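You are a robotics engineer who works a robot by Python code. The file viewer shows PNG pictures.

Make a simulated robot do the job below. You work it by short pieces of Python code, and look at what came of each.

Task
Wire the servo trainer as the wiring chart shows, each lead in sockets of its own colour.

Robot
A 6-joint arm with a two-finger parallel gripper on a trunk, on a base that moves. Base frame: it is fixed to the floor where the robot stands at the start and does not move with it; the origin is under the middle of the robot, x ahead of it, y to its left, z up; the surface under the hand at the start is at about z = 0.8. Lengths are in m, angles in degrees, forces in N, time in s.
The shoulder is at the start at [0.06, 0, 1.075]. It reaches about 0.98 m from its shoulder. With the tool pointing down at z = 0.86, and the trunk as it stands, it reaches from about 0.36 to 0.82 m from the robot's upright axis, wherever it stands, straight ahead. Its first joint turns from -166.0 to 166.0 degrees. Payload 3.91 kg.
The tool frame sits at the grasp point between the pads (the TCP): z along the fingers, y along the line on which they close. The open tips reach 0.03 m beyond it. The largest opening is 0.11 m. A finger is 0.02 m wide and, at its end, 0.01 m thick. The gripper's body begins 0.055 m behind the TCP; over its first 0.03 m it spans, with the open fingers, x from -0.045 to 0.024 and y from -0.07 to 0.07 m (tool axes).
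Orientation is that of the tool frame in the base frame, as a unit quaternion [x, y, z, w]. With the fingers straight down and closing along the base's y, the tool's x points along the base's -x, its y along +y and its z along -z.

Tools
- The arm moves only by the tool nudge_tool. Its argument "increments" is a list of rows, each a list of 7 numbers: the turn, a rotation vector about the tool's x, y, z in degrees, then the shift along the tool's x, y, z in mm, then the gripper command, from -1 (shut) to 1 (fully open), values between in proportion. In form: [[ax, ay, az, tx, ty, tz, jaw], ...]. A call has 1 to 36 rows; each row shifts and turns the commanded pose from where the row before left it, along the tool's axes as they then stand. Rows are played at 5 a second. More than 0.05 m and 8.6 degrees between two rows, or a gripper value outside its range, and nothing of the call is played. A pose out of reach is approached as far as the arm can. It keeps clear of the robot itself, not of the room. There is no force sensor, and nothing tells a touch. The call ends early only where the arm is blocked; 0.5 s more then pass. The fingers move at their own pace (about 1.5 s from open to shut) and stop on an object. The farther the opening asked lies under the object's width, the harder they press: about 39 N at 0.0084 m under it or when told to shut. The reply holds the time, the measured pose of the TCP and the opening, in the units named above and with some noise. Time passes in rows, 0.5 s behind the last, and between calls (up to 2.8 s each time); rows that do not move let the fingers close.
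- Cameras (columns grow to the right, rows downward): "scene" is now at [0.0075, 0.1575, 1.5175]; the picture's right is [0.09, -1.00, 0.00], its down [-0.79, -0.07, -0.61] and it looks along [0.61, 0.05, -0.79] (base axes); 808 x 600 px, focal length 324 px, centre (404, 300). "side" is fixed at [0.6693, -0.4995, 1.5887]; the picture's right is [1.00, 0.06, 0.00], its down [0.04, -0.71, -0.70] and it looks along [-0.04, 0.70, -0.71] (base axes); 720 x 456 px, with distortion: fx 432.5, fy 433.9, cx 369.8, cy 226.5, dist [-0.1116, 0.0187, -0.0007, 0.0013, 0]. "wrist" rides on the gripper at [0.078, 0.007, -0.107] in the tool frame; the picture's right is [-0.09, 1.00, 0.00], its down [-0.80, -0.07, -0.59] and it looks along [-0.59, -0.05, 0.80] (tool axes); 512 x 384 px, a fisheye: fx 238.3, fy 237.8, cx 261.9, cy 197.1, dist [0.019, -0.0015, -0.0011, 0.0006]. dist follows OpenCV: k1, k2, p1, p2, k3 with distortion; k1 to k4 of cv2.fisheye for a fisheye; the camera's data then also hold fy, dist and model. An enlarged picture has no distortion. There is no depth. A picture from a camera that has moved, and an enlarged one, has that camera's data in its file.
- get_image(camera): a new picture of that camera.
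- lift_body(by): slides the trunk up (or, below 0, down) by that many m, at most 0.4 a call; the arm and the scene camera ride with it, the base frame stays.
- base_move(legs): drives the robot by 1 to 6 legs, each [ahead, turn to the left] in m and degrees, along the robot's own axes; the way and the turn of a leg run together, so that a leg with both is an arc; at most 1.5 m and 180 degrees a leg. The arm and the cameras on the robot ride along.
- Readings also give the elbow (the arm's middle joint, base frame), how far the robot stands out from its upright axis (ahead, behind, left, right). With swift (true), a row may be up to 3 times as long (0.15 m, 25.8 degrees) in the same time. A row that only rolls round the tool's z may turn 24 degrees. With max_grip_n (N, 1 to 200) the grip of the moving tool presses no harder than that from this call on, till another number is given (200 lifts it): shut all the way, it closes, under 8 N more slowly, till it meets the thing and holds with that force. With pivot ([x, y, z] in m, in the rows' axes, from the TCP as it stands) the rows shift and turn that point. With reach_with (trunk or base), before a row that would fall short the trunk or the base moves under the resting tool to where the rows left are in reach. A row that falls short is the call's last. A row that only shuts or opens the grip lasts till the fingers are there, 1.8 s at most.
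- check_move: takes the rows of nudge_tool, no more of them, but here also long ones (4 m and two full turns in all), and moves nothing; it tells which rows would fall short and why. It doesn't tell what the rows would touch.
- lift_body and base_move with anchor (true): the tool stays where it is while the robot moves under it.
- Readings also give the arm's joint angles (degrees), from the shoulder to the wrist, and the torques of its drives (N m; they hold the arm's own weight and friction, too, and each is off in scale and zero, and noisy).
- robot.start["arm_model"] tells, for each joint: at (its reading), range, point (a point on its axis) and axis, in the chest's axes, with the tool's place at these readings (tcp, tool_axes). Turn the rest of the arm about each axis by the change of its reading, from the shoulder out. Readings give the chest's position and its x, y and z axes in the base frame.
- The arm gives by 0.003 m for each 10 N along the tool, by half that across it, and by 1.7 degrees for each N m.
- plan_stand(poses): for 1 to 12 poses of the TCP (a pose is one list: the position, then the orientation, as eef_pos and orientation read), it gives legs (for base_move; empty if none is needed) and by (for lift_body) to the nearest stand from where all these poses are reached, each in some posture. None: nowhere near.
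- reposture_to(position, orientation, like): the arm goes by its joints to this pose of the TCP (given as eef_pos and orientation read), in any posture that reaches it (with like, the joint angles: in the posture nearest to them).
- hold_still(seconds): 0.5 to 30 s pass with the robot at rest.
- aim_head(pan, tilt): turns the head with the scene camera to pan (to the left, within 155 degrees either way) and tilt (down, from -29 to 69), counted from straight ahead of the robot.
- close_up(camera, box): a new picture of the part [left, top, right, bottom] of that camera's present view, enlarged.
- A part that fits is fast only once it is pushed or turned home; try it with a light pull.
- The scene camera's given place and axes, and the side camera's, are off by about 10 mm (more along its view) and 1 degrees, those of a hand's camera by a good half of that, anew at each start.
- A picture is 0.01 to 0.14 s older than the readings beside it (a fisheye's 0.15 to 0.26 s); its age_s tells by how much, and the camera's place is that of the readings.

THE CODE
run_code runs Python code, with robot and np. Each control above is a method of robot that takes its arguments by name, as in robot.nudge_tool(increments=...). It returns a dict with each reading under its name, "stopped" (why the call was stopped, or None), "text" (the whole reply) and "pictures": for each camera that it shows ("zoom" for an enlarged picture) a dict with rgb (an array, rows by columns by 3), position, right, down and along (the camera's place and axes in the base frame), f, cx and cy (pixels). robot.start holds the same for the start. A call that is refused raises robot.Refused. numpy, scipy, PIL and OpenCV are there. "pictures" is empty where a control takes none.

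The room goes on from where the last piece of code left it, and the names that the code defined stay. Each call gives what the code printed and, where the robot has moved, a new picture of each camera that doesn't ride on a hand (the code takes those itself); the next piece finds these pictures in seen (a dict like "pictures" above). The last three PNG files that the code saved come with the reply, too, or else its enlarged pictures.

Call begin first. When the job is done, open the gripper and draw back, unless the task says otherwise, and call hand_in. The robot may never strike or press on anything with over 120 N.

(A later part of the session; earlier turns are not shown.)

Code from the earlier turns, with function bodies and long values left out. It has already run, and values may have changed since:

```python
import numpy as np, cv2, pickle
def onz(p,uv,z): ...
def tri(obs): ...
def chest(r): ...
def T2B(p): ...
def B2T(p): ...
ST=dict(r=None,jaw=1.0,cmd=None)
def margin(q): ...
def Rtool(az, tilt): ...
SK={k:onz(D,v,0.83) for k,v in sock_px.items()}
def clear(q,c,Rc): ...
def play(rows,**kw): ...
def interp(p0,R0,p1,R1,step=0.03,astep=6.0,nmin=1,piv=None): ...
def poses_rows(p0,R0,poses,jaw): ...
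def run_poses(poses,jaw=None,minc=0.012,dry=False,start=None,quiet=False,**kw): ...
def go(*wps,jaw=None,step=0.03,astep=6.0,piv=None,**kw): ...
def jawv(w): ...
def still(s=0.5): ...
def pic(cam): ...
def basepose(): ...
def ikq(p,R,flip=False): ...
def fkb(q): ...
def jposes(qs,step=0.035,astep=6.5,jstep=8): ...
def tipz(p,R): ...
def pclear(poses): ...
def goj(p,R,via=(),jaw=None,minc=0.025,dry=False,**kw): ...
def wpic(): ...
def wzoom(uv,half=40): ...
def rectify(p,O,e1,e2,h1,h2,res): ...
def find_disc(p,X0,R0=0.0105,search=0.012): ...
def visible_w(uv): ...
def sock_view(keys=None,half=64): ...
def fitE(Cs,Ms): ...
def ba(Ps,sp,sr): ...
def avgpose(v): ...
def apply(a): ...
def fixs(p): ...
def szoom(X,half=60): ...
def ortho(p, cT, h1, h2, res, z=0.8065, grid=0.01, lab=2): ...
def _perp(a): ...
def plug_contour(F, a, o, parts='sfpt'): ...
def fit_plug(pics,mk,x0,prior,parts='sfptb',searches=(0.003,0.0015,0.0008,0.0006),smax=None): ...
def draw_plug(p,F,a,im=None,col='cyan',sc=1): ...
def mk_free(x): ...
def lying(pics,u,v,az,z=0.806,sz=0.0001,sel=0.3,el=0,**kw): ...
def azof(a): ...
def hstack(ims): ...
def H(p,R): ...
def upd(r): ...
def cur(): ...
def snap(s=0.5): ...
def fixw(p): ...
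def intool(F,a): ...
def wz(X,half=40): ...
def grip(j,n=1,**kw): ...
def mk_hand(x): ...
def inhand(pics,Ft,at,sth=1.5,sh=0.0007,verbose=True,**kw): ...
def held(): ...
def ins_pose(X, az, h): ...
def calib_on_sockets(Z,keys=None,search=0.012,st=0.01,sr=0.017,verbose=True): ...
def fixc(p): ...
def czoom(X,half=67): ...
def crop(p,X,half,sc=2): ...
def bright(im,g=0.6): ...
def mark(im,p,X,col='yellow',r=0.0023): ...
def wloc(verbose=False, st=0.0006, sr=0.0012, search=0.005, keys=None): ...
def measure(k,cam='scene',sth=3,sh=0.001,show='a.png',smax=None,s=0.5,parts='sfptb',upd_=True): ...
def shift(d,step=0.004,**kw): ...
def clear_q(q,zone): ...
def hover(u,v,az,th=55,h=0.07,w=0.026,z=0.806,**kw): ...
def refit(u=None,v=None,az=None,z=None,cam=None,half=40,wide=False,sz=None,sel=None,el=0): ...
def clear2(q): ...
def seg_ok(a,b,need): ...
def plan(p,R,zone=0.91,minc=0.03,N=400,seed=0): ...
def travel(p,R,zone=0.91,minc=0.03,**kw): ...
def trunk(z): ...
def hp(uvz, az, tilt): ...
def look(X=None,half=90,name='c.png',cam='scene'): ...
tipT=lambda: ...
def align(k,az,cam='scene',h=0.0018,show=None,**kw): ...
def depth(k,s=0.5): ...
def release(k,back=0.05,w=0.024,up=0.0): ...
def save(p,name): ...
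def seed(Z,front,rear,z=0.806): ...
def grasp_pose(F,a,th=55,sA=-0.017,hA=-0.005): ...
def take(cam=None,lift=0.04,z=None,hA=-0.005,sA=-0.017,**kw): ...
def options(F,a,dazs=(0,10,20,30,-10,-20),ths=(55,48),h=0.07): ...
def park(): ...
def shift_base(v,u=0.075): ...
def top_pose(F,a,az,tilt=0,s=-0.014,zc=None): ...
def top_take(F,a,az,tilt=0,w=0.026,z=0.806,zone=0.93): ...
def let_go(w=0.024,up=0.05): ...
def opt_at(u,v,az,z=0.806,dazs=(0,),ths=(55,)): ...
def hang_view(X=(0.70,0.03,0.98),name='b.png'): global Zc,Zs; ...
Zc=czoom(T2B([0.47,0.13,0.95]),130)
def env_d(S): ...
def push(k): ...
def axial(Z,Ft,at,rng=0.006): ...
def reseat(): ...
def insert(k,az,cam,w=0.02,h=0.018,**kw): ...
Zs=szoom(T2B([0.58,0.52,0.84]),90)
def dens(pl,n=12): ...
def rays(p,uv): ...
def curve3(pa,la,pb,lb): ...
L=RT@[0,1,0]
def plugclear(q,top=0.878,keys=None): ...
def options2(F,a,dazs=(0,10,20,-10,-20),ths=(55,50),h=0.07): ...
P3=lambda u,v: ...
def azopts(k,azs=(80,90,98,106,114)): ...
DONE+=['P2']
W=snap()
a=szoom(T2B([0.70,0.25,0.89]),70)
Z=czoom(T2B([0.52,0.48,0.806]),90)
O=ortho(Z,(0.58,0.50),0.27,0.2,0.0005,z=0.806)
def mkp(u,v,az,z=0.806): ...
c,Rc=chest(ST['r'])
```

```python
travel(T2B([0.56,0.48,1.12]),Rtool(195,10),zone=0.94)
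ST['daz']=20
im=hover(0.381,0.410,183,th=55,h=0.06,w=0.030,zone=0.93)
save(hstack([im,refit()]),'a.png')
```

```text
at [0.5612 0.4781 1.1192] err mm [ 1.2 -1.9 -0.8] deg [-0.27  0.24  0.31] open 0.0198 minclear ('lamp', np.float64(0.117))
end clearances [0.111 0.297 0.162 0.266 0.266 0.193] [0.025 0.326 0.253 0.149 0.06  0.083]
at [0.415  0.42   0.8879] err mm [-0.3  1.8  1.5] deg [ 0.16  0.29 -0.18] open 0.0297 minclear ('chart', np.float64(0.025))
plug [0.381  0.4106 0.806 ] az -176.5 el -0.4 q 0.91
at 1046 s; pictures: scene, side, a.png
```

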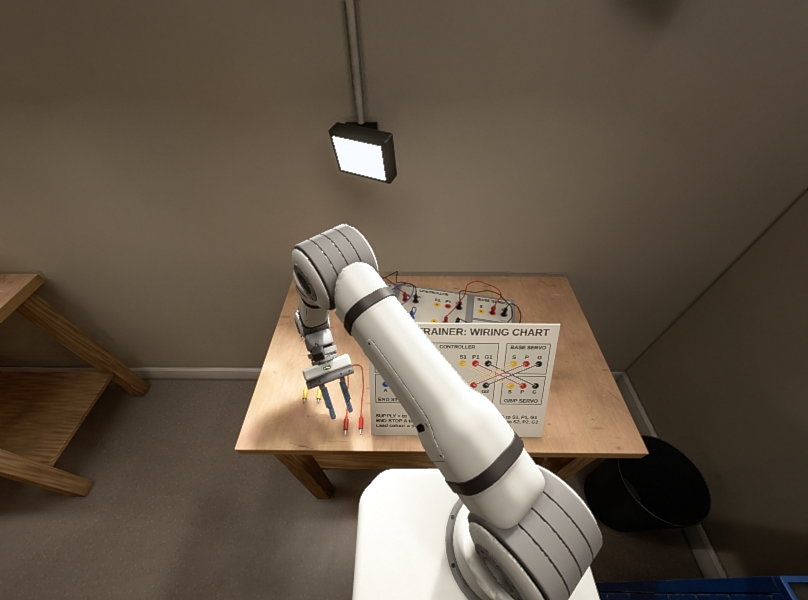

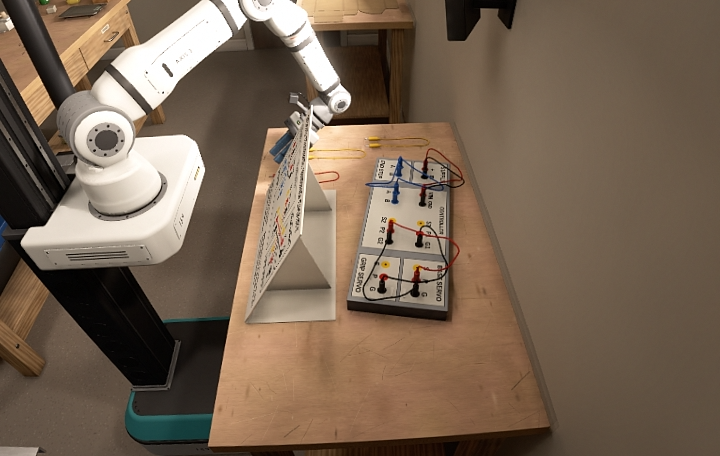

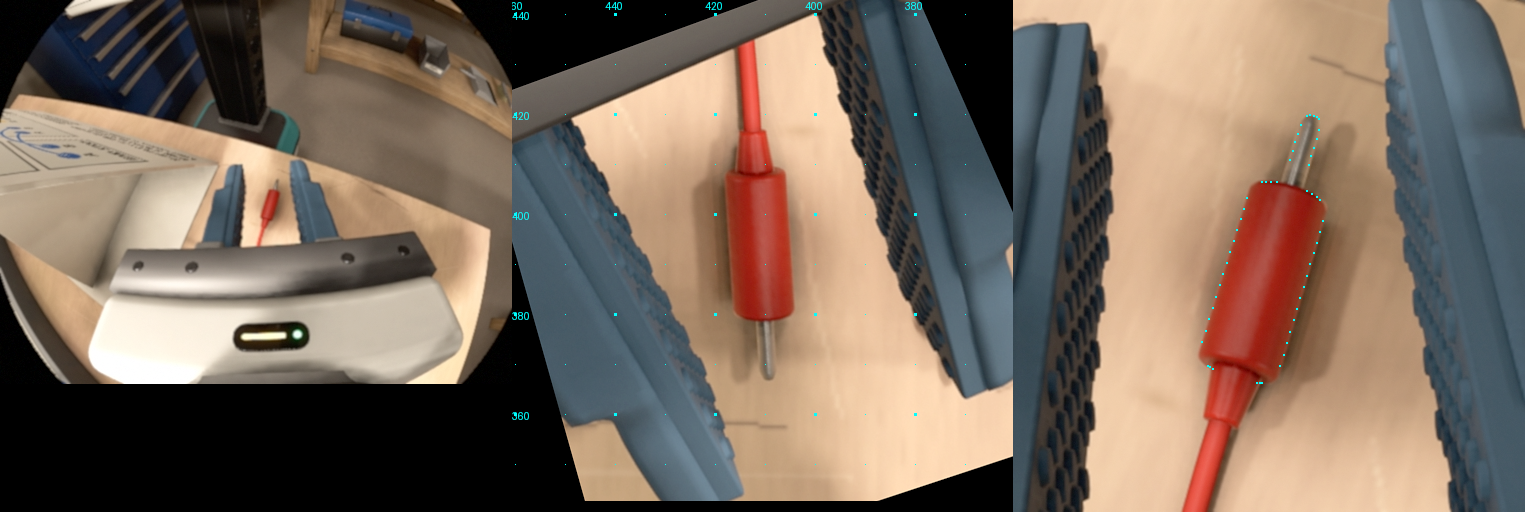

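```python
im=take(lift=0.025); save(im,'a.png')
reseat()
go(hp([0.40,0.445,0.88],203,50),hp([0.42,0.46,0.96],198,35),hp([0.44,0.46,1.05],190,15),step=0.012)
```

```text
plug [0.3805 0.4109 0.8061] az -176.5 el -0.3 q 0.89
opening 0.0105
inhand F [ 4.1   0.14 42.75] tip [11.93  0.06 54.35] th 56.0 psi -0.3 q 0.67
axial mm -0.0
at [0.4565 0.4621 1.0902] err mm [ 1.7 -0.4 -0. ] deg [-0.1   0.44 -0.09] open 0.0105 minclear ('chart', np.float64(0.041))
at 1057 s; pictures: scene, side, a.png
```

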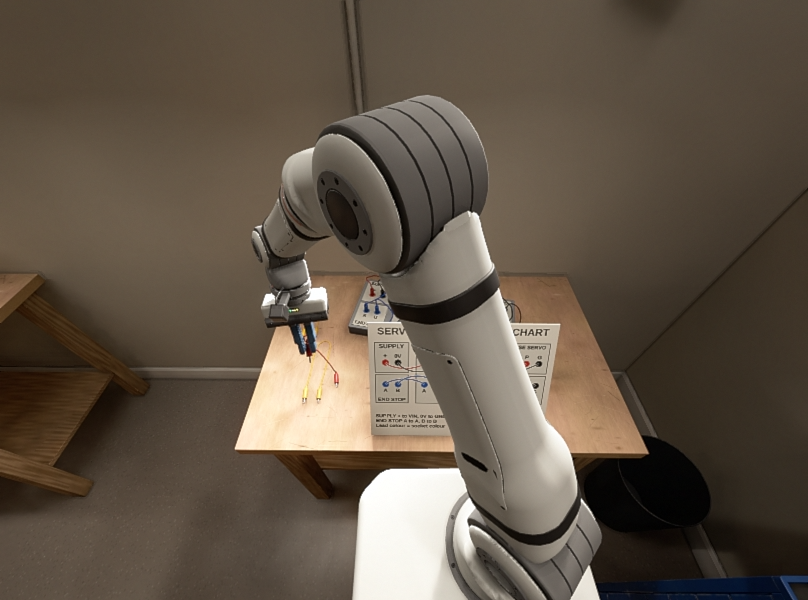

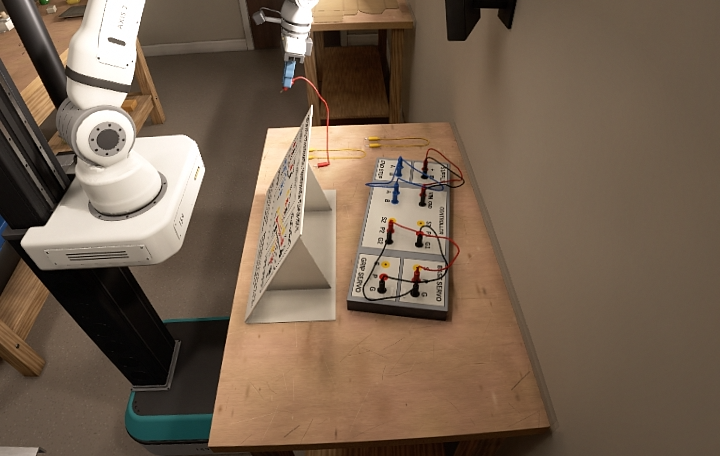

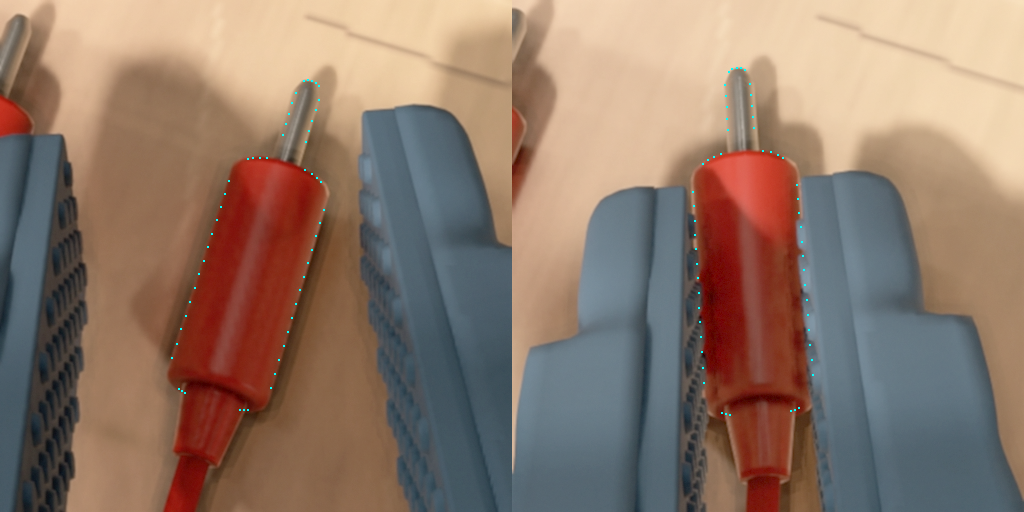

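```python
go(hp([0.48,0.46,1.16],183,8),hp([0.57,0.46,1.28],180,5),step=0.012); still(1.0)
go(hp([0.59,0.35,1.28],180,5),hp([0.60,0.1,1.28],175,5),hp([0.61,-0.1,1.28],170,5),hp([0.61,-0.22,1.27],165,5),hp([0.61,-0.23,1.20],165,5),step=0.018)
still(2)
hang_view((0.69,-0.22,0.93))
a=szoom(T2B([0.72,0.06,0.87]),70); b=czoom(T2B([0.72,0.06,0.87]),67)
save(hstack([bright(a,0.8),bright(b,0.8)]),'a.png')
```

```text
at [0.5769 0.4587 1.3209] err mm [-0.9 -1.2 -1.3] deg [ 0.14  0.18 -0.13] open 0.0105 minclear ('chart', np.float64(0.096))
at [ 0.613  -0.2303  1.2395] err mm [-4.5  1.8 -2.7] deg [-0.27 -0.16  0.59] open 0.0105 minclear ('lamp', np.float64(0.158))
held [ 0.6057 -0.2277  1.1974]
at 1079 s; pictures: scene, side, b.png, a.png
```

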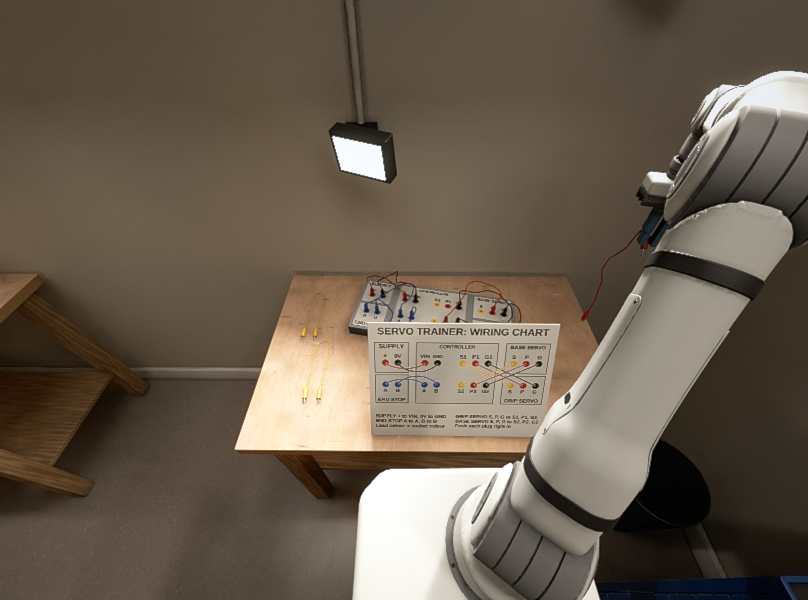

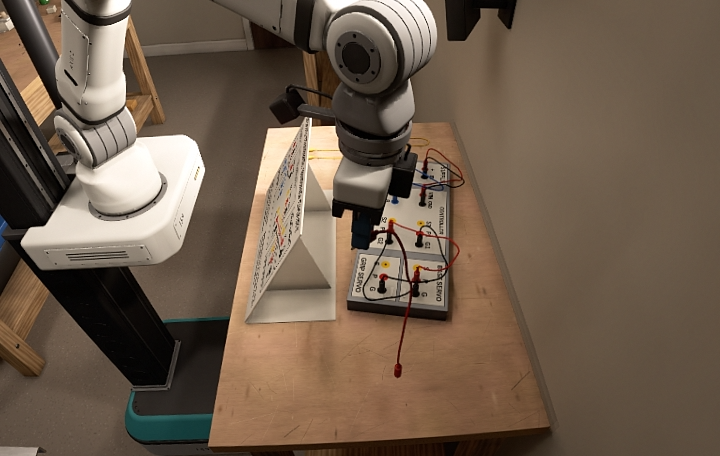

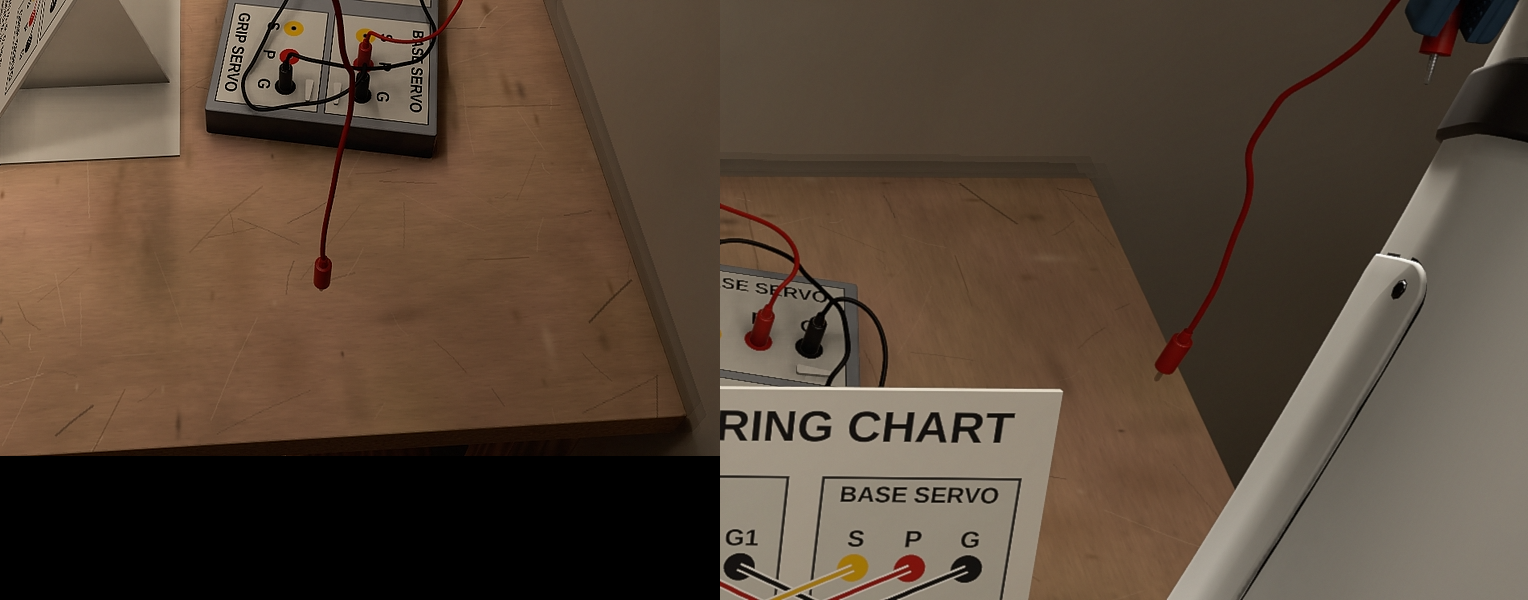

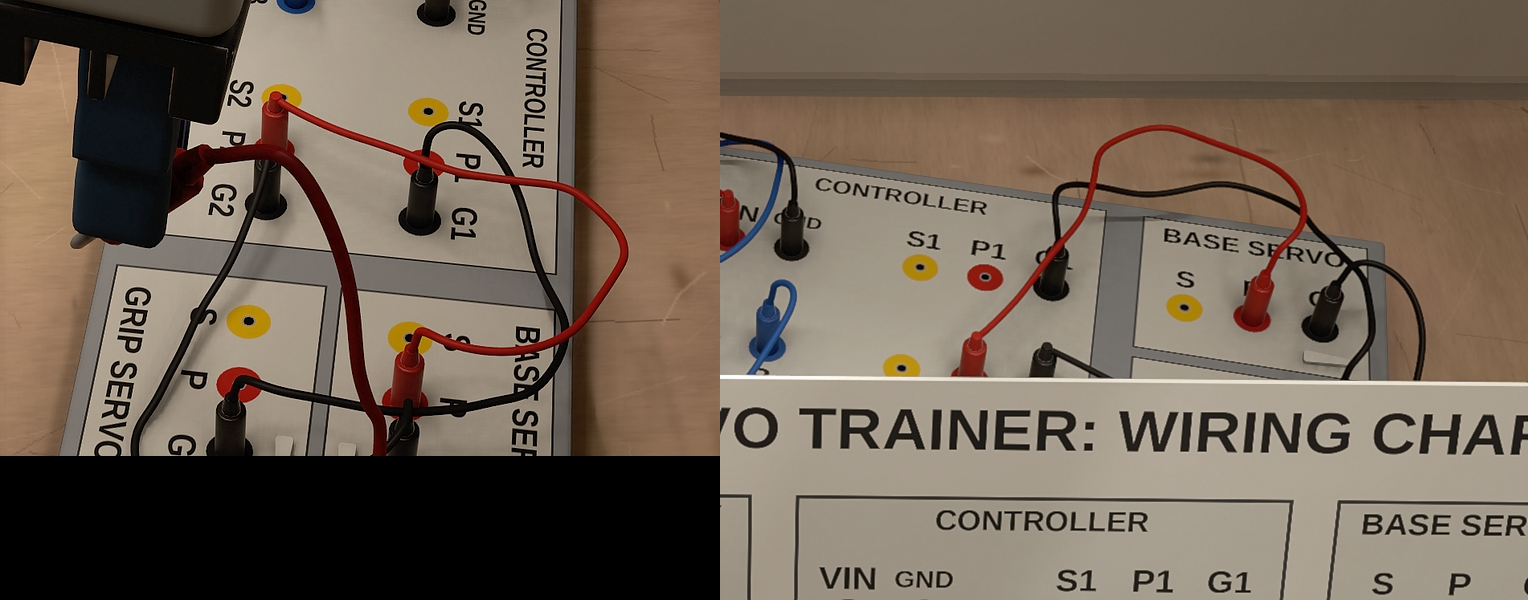

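```python
X=tri([(Zc,(1157-720,381)),(Zs,(321,292))]); Xt=B2T(X[0]); print(Xt,X[1])
h0=B2T(held()[0])+(np.array([0.715,-0.285,0.80])-Xt); print(h0)
azopts('GP',(80,90,98))
go(hp(h0+[0,0,0.03],165,5),step=0.012); still(1.5)
go(hp(h0,165,5),hp(h0+[0.0,0.10,-0.025],155,0),hp([0.66,-0.05,1.02],125,-10),hp([0.668,0.025,0.95],90,-30),ins_pose(SK['GP']+L*0.01,85,0.06),ins_pose(SK['GP'],85,0.025),step=0.012)
W=snap()
a=szoom(T2B([0.70,-0.10,0.87]),120)
save(hstack([bright(a,0.7),bright(W,0.7)]),'a.png')
```

```text
[ 0.6647 -0.2512  0.8805] [0.0001, 0.0001]
[ 0.656  -0.2615  1.1169]
80 [ -1.  57.   0.  97. -50.  46. 143.] {'chart': 86, 'wall': 198, 'lamp': 189, 'panel': 66, 'table': 106} ('P2', 30) [[0.698 0.156 0.927 0.021]]
90 [ -1.  55.   0. 102. -58.  41. 143.] {'chart': 74, 'wall': 214, 'lamp': 201, 'panel': 66, 'table': 106} ('P2', 34) [[0.67  0.159 0.927 0.021]]
98 [ -1.  54.   0. 106. -67.  37. 145.] {'chart': 61, 'wall': 219, 'lamp': 213, 'panel': 66, 'table': 106} ('G2', 39) [[0.648 0.159 0.927 0.021]]
at [ 0.6641 -0.2639  1.1877] err mm [ 0.6 -0.2 -1.4] deg [ 0.22 -0.08  0.03] open 0.0105 minclear ('wall', np.float64(0.213))
at [0.6656 0.0228 0.921 ] err mm [0.3 0.7 4.4] deg [0.03 0.54 0.01] open 0.0105 minclear ('chart', np.float64(0.062))
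at 1095 s; pictures: scene, side, a.png
```

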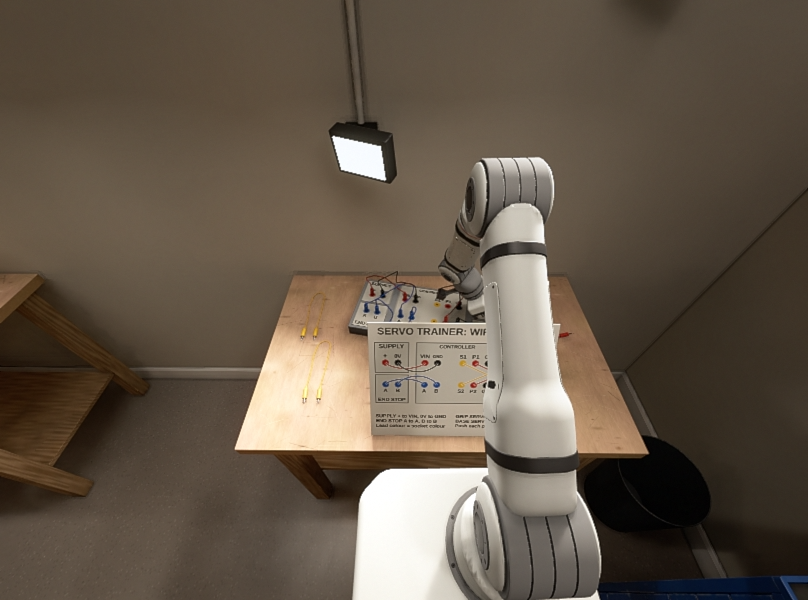

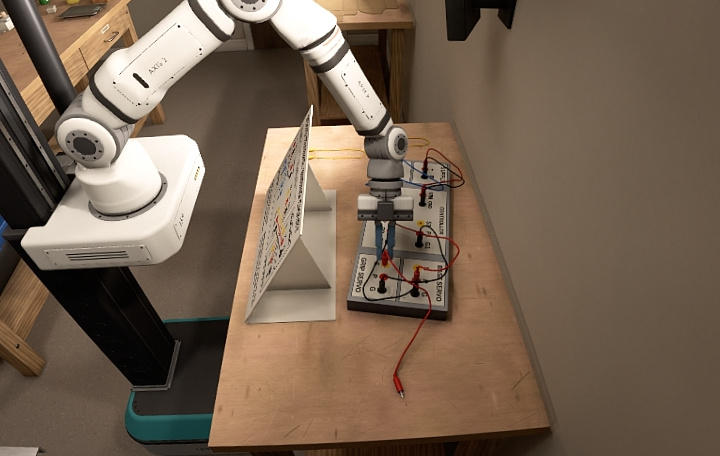

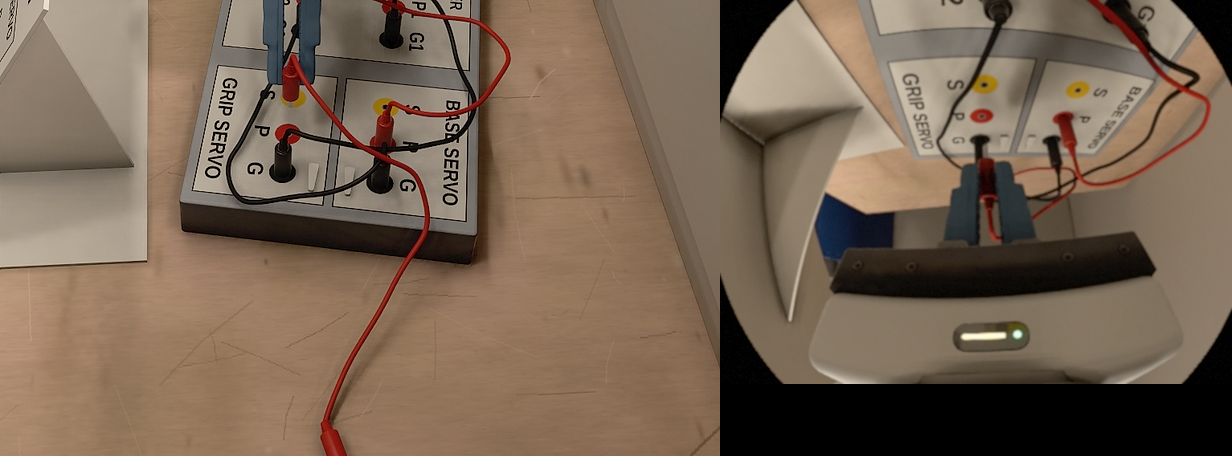

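```python
insert('GP',84,'side',h=0.02)
print(ST['r']['opening'])
```

```text
axial mm -0.0
inhand F [ 4.85  0.06 41.12] tip [12.94  0.15 52.55] th 54.7 psi 0.4 q 0.67
  tip-socket mm [ 0.91  0.97 20.6 ] lean deg [0.7 1.3] n 3 2
inhand F [ 5.71  0.03 42.29] tip [13.81  0.19 53.71] th 54.6 psi 0.7 q 0.54
  tip-socket mm [-0.43 -0.23  2.81] lean deg [0.5 0.3] n 4 0
  tip mm [ 0.02  0.26 -5.24] n 3 rear slip 0.4 tq -29.24 open 0.0105
  tip mm [  0.04   0.25 -15.49] n 3 rear slip 0.6 tq -22.78 open 0.0105
  tip mm [ -0.08   0.28 -15.44] n 2 rear slip 0.6 tq -19.04 open 0.0105
  tip mm [ -0.11   0.55 -15.38] n 2 rear slip 0.7 tq -37.16 open 0.0105
depths mm [ 5.6 16.1 16.1 16. ] rise under pull 0.5
0.0195
at 1124 s; pictures: scene, side, a.png, b.png
```

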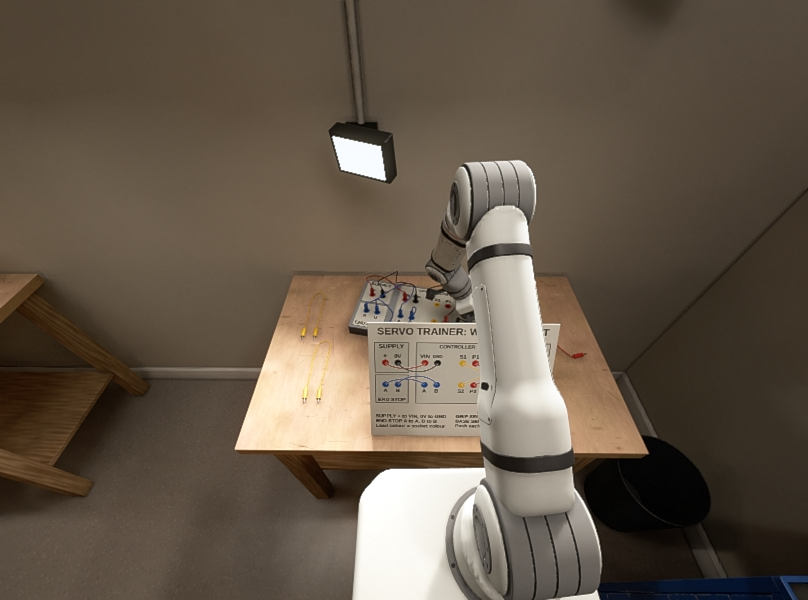

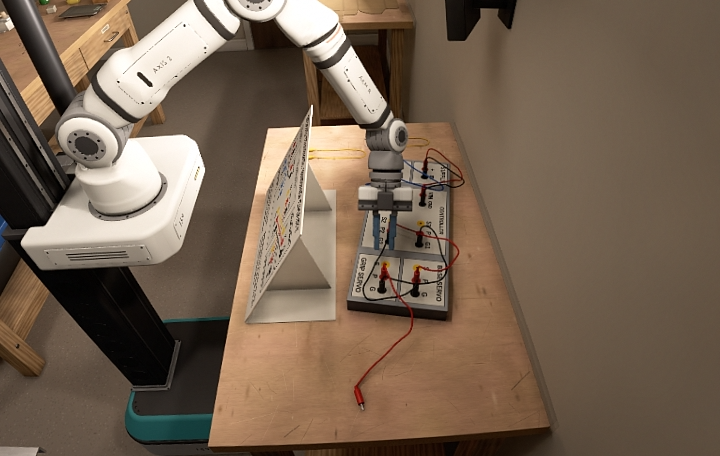

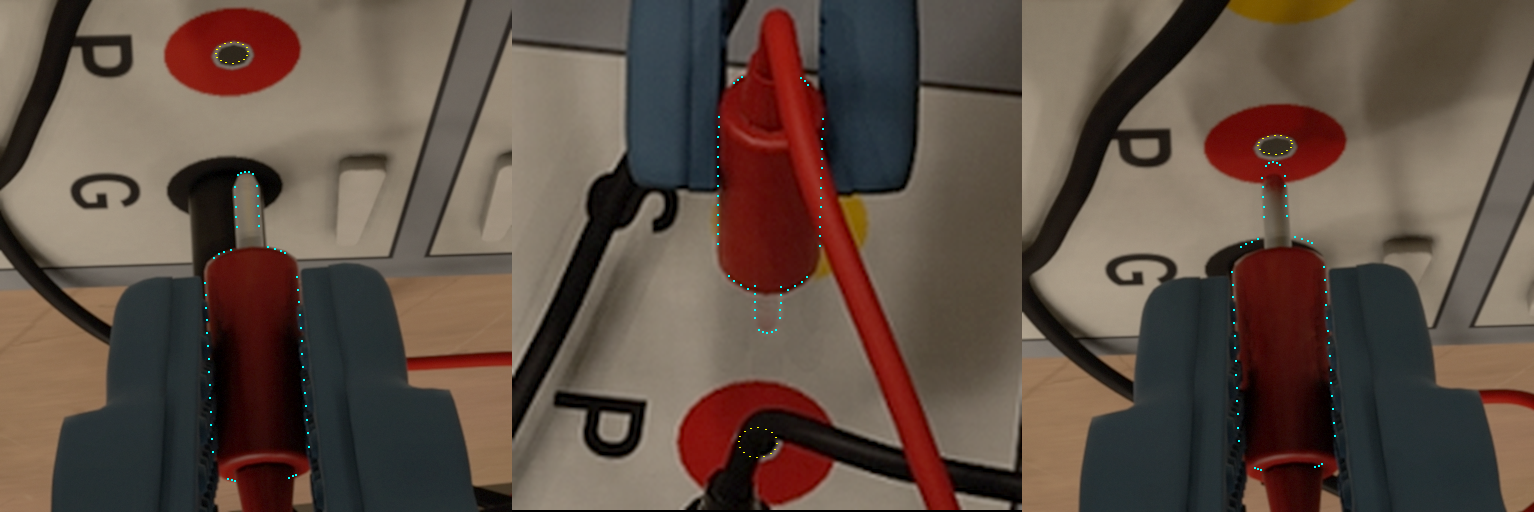

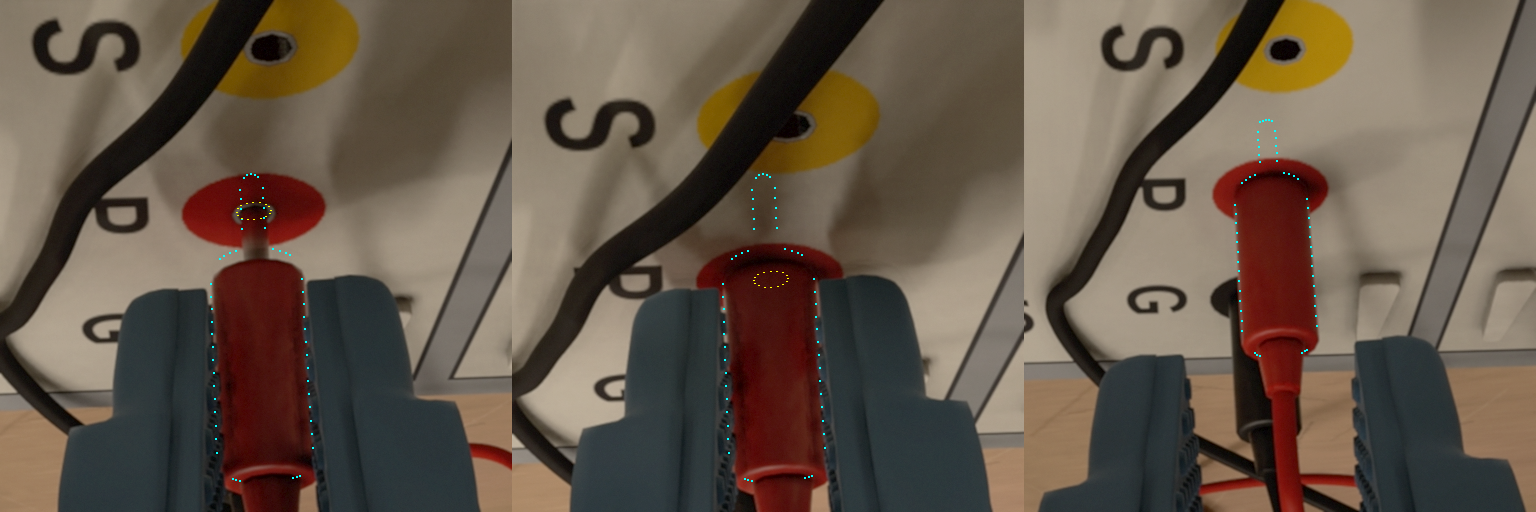

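```python
DONE+=['GP']
shift([0,0,0.05],step=0.012)
Z=szoom(T2B([0.60,-0.255,0.806]),60); save(bright(Z,0.7),'a.png')
def autoseed(Z,col,z=0.806,box=None):
    # largest thick blob of the colour: centre and axis
    im=Z['rgb'].astype(float); r,g,b=im[...,0],im[...,1],im[...,2]
    m={'red':(r>2.2*g)&(r>40),'yellow':(b<0.42*g)&(g>0.55*r)&(g>40)}[col].astype(np.uint8)
    k=Z['f']/np.linalg.norm(T2B([0.65,-0.25,z])-Z['position']); d=int(0.0085*k)|1
    m=cv2.morphologyEx(m,cv2.MORPH_CLOSE,np.ones((5,5),np.uint8)); o=cv2.morphologyEx(m,cv2.MORPH_OPEN,cv2.getStructuringElement(cv2.MORPH_ELLIPSE,(d,d)))
    n,lab,st,ce=cv2.connectedComponentsWithStats(o); out=[]
    for i in range(1,n):
        ys,xs=np.where(lab==i); P=np.array([B2T(onz(Z,(x,y),z)).ravel()[:2] for x,y in zip(xs[::7],ys[::7])]); c=P.mean(0); w,V=np.linalg.eigh(np.cov((P-c).T))
        out.append((c.round(4),round(np.degrees(np.arctan2(V[1,1],V[0,1])),1),st[i,4]))
    return out
print(autoseed(Z,'red'))
```

```text
[(array([ 0.5973, -0.245 ]), np.float64(103.3), np.int32(3274))]
at 1125 s; pictures: scene, side, a.png
```

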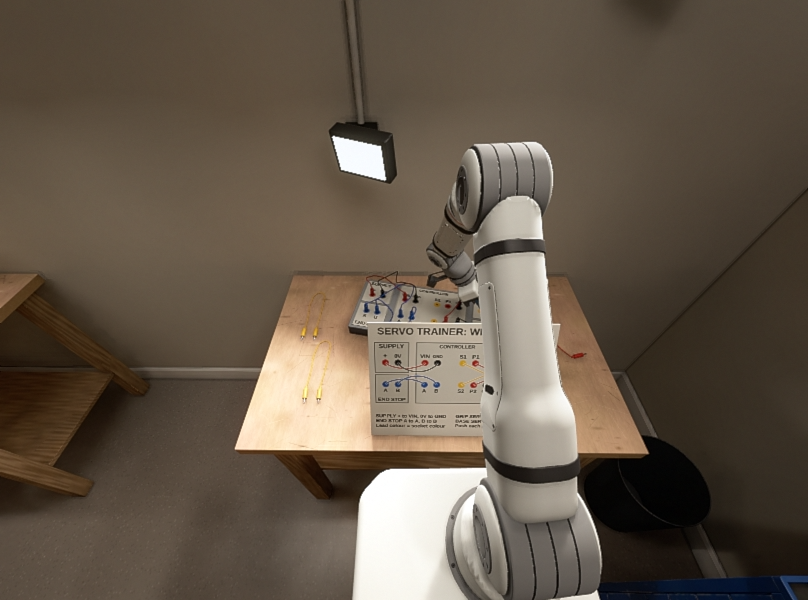

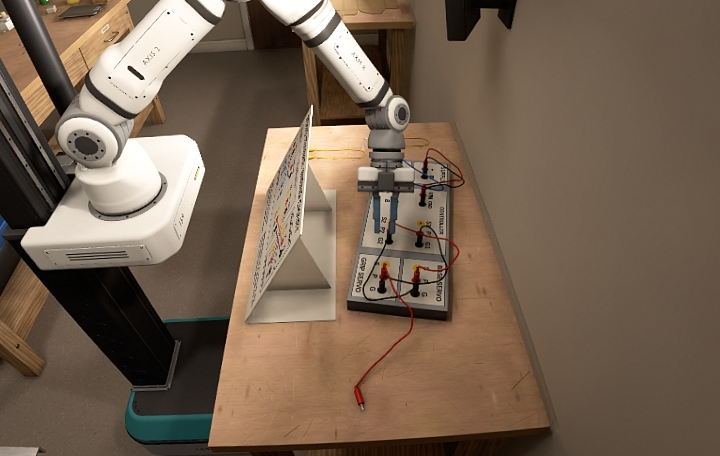

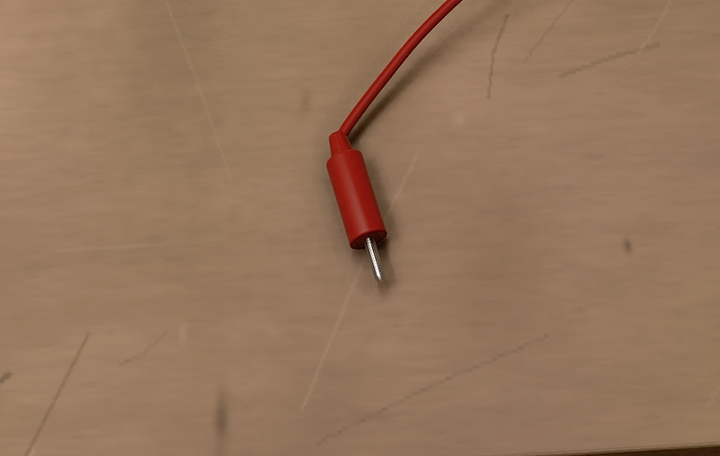

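```python
s=seed(Z,(368,238),(344,157)); F,a=lying([Z],*s[:3]); save(bright(draw_plug(Z,F,a),0.7),'a.png')
options2(F,a,dazs=(-10,-20,-27,-34),ths=(55,52))
```

```text
plug [ 0.6014 -0.2609  0.806 ] az -75.5 el 0.1 q 0.77
55 -10 [  22.   66.    0.  104. -109.   51.  -12.] mm 38 {'chart': -4, 'wall': 285, 'lamp': 352, 'panel': 44, 'table': 22} ('GG', 43)
55 -20 [ 21.  67.   0.  98. -94.  53. -18.] mm 44 {'chart': 18, 'wall': 270, 'lamp': 339, 'panel': 42, 'table': 22} ('GG', 33)
55 -27 [ 20.  69.   0.  94. -85.  55. -22.] mm 48 {'chart': 32, 'wall': 250, 'lamp': 333, 'panel': 41, 'table': 22} ('GG', 25)
55 -34 [ 20.  70.   0.  89. -76.  58. -26.] mm 48 {'chart': 43, 'wall': 230, 'lamp': 329, 'panel': 42, 'table': 22} ('GG', 18)
52 -10 [  23.   65.    0.  104. -108.   48.  -13.] mm 38 {'chart': -2, 'wall': 284, 'lamp': 358, 'panel': 52, 'table': 27} ('GG', 53)
52 -20 [ 22.  66.   0.  98. -93.  49. -20.] mm 44 {'chart': 17, 'wall': 270, 'lamp': 346, 'panel': 51, 'table': 27} ('GG', 45)
52 -27 [ 21.  67.   0.  94. -83.  52. -24.] mm 48 {'chart': 32, 'wall': 252, 'lamp': 339, 'panel': 50, 'table': 27} ('GG', 36)
52 -34 [ 21.  69.   0.  90. -75.  55. -27.] mm 49 {'chart': 44, 'wall': 233, 'lamp': 336, 'panel': 51, 'table': 27} ('GG', 29)
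at 1125 s; pictures: a.png
```

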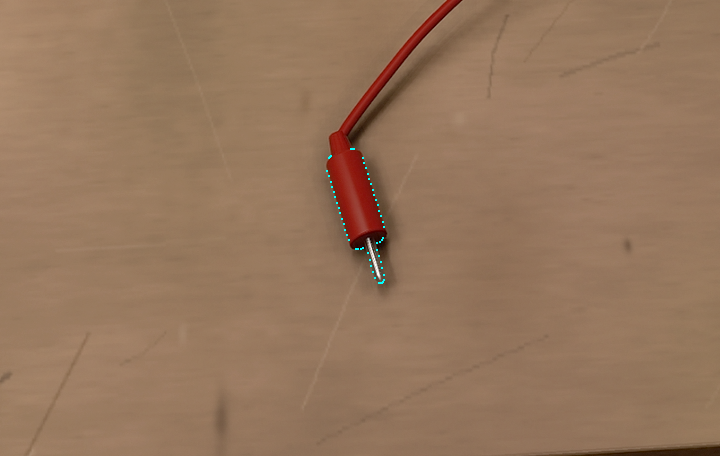

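```python
ST['daz']=-28
im=hover(0.6014,-0.2609,-75.5,th=52,h=0.06,w=0.034,zone=0.935)
save(hstack([im,refit()]),'a.png')
```

```text
end clearances [ 0.078  0.203  0.138  0.077  0.117 -0.018] [0.048 0.25  0.343 0.091 0.058 0.023]
at [ 0.602  -0.227   0.8873] err mm [ 0.7  0.4 -0. ] deg [-0.57  0.14 -0.18] open 0.0336 minclear ('chart', np.float64(0.048))
plug [ 0.6009 -0.2608  0.806 ] az -75.5 el -0.4 q 0.95
at 1132 s; pictures: scene, side, a.png
```

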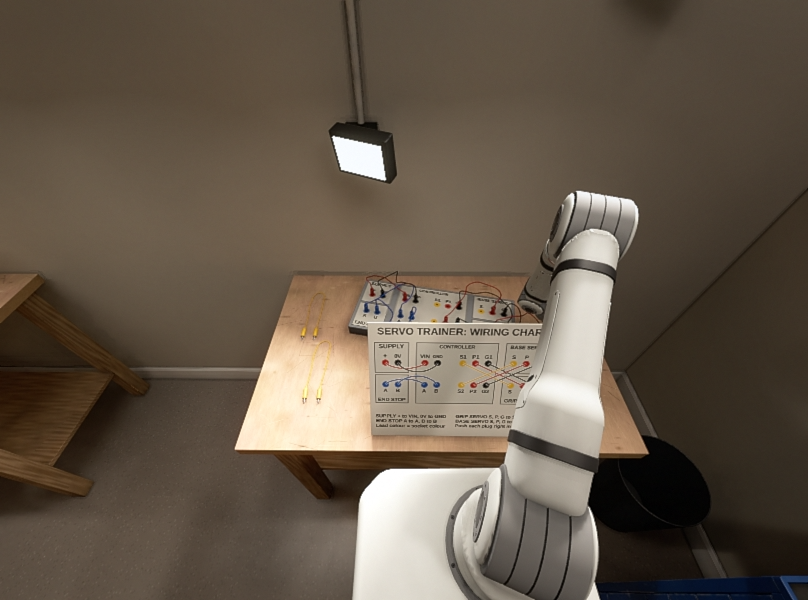

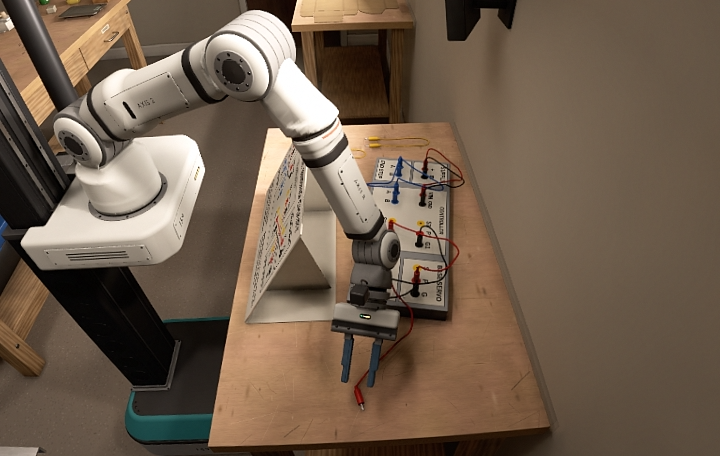

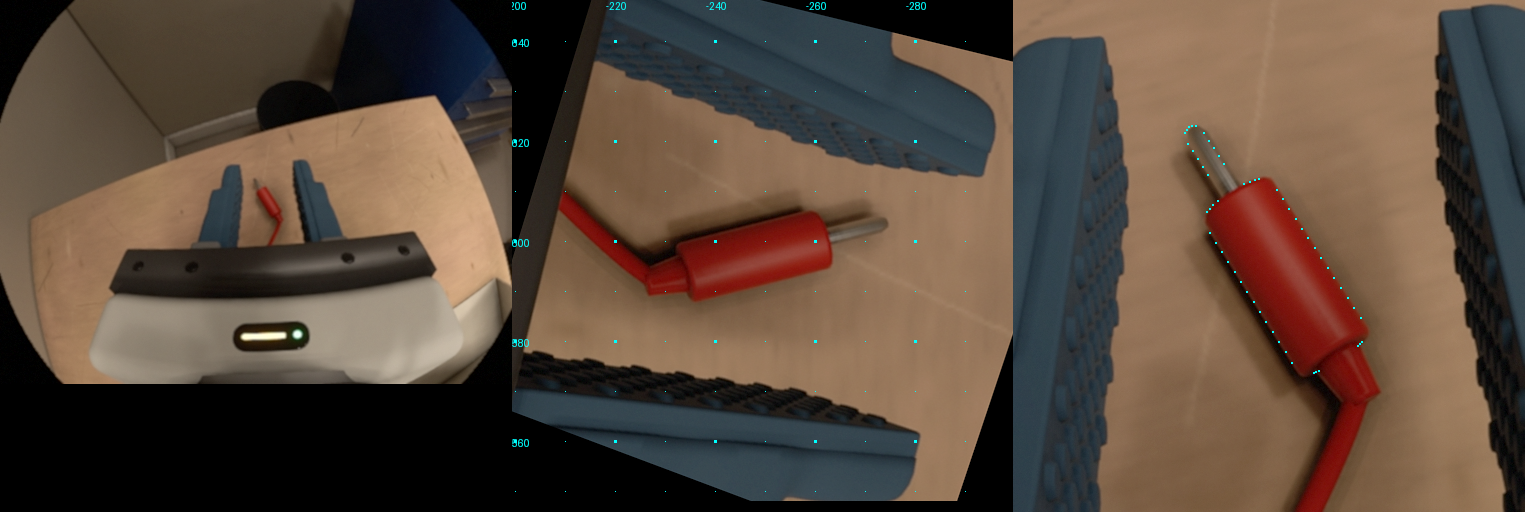

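```python
im=take(lift=0.07,sA=-0.015)
reseat(); Z=wz(held()[0],45); ST['Ft'],ST['at']=inhand([Z],ST['Ft'],ST['at']); save(hstack([im,bright(draw_plug(Z,*held()),0.7)]),'a.png')
azopts('P1',(70,80,90,98,106,114))
```

```text
plug [ 0.6011 -0.2608  0.8061] az -75.5 el -0.4 q 0.89
opening 0.0107
inhand F [ 4.72  0.24 40.46] tip [13.19 -0.1  51.6 ] th 52.8 psi -1.4 q 0.63
axial mm -0.0
inhand F [ 4.77  0.41 40.48] tip [13.12  0.12 51.71] th 53.4 psi -1.2 q 0.70
70 [-11.  72.   0.  61. -33.  71. 139.] {'chart': 111, 'wall': 87, 'lamp': 82, 'panel': 57, 'table': 97} ('VIN', 28) [[0.821 0.273 0.919 0.021]]
80 [-12.  68.   0.  69. -38.  64. 136.] {'chart': 118, 'wall': 102, 'lamp': 89, 'panel': 57, 'table': 97} ('VIN', 22) [[0.794 0.281 0.919 0.021]]
90 [-13.  66.   0.  75. -44.  57. 134.] {'chart': 122, 'wall': 118, 'lamp': 101, 'panel': 57, 'table': 97} ('VIN', 27) [[0.766 0.285 0.919 0.021]]
98 [-13.  64.   0.  81. -49.  52. 133.] {'chart': 120, 'wall': 124, 'lamp': 112, 'panel': 57, 'table': 97} ('CA', 24) [[0.744 0.284 0.919 0.021]]
106 [-13.  62.   0.  85. -56.  46. 132.] {'chart': 110, 'wall': 130, 'lamp': 124, 'panel': 57, 'table': 97} ('CA', 19) [[0.722 0.28  0.919 0.021]]
114 [-13.  60.   0.  90. -63.  41. 133.] {'chart': 100, 'wall': 138, 'lamp': 137, 'panel': 57, 'table': 97} ('CA', 22) [[0.701 0.273 0.919 0.021]]
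at 1139 s; pictures: scene, side, a.png
```

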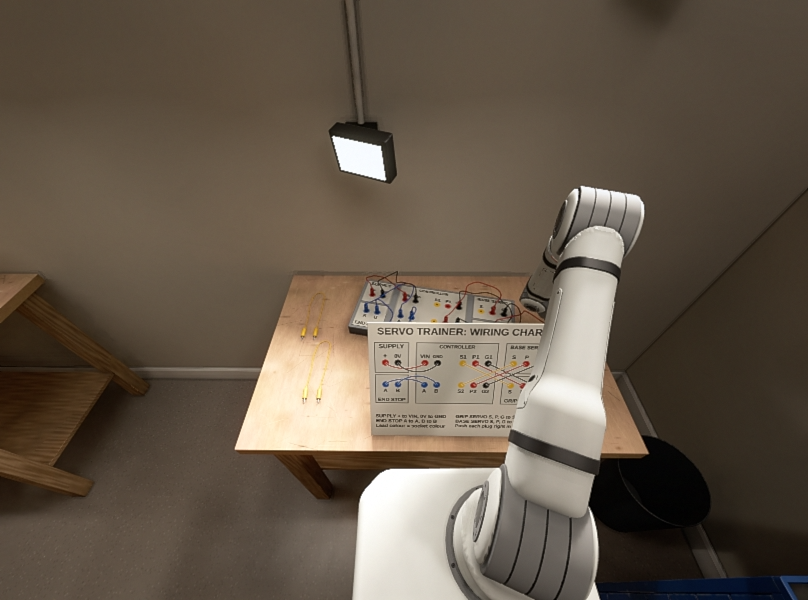

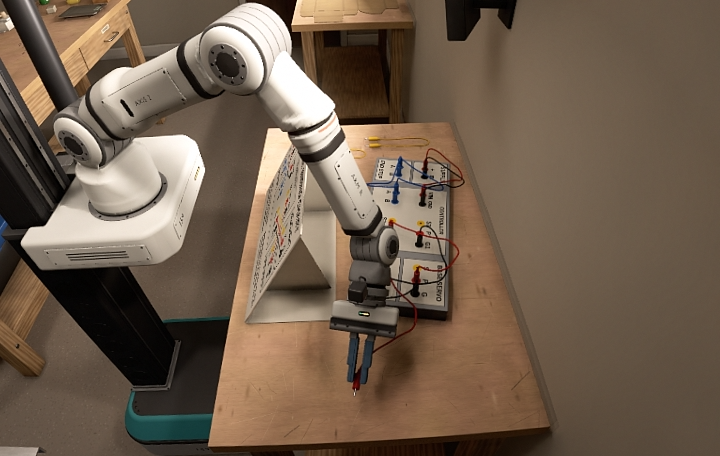

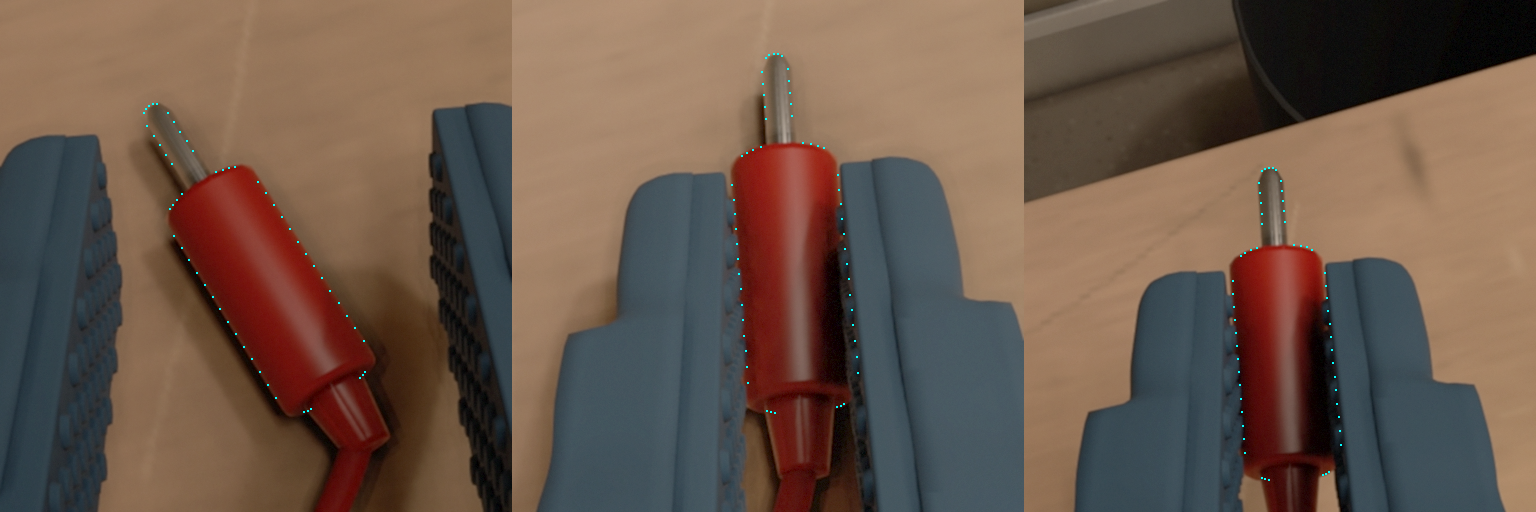

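```python
vs=[hp([.64,-.24,.91],-110,42),hp([.68,-.22,.94],-125,25),hp([.71,-.20,.955],180,0),hp([.73,-.17,.96],120,-15)]
via=[ikq(*w) for w in vs]
for q in via: print(q.round(),plugclear(q))
goj(*ins_pose(P3(.75,-.10),96,.09),via=via,step=0.015,astep=6)
go(ins_pose(P3(.76,0.0),96,.10),ins_pose(SK['P1']-L*0.03,96,.095),ins_pose(SK['P1']+L*0.003,96,.075),ins_pose(SK['P1']+L*0.003,96,.04),step=0.012)
W=snap()
a=szoom(T2B([0.74,0.04,0.87]),100)
save(hstack([bright(a,0.7),bright(W,0.7)]),'a.png')
```

```text
[ 20.  56.   0.  88. -57.  53. -47.] ('GG', 118)
[ 23.  55.   0.  75. -29.  59. -60.] ('BG', 152)
[ 29.  53.   0.  73.   0.  54. -29.] ('BG', 189)
[ 23.  47.   0.  86. -15.  36.  49.] ('BG', 179)
at [ 0.7473 -0.0802  0.9808] err mm [ 0.1 -0.3  1.6] deg [ 0.02  0.16 -0.  ] open 0.0107 minclear ('chart', np.float64(0.063))
at [0.7575 0.1482 0.9276] err mm [-0.1  0.2 -1.6] deg [ 0.24  0.26 -0.08] open 0.0107 minclear ('lamp', np.float64(0.042))
at 1153 s; pictures: scene, side, a.png
```

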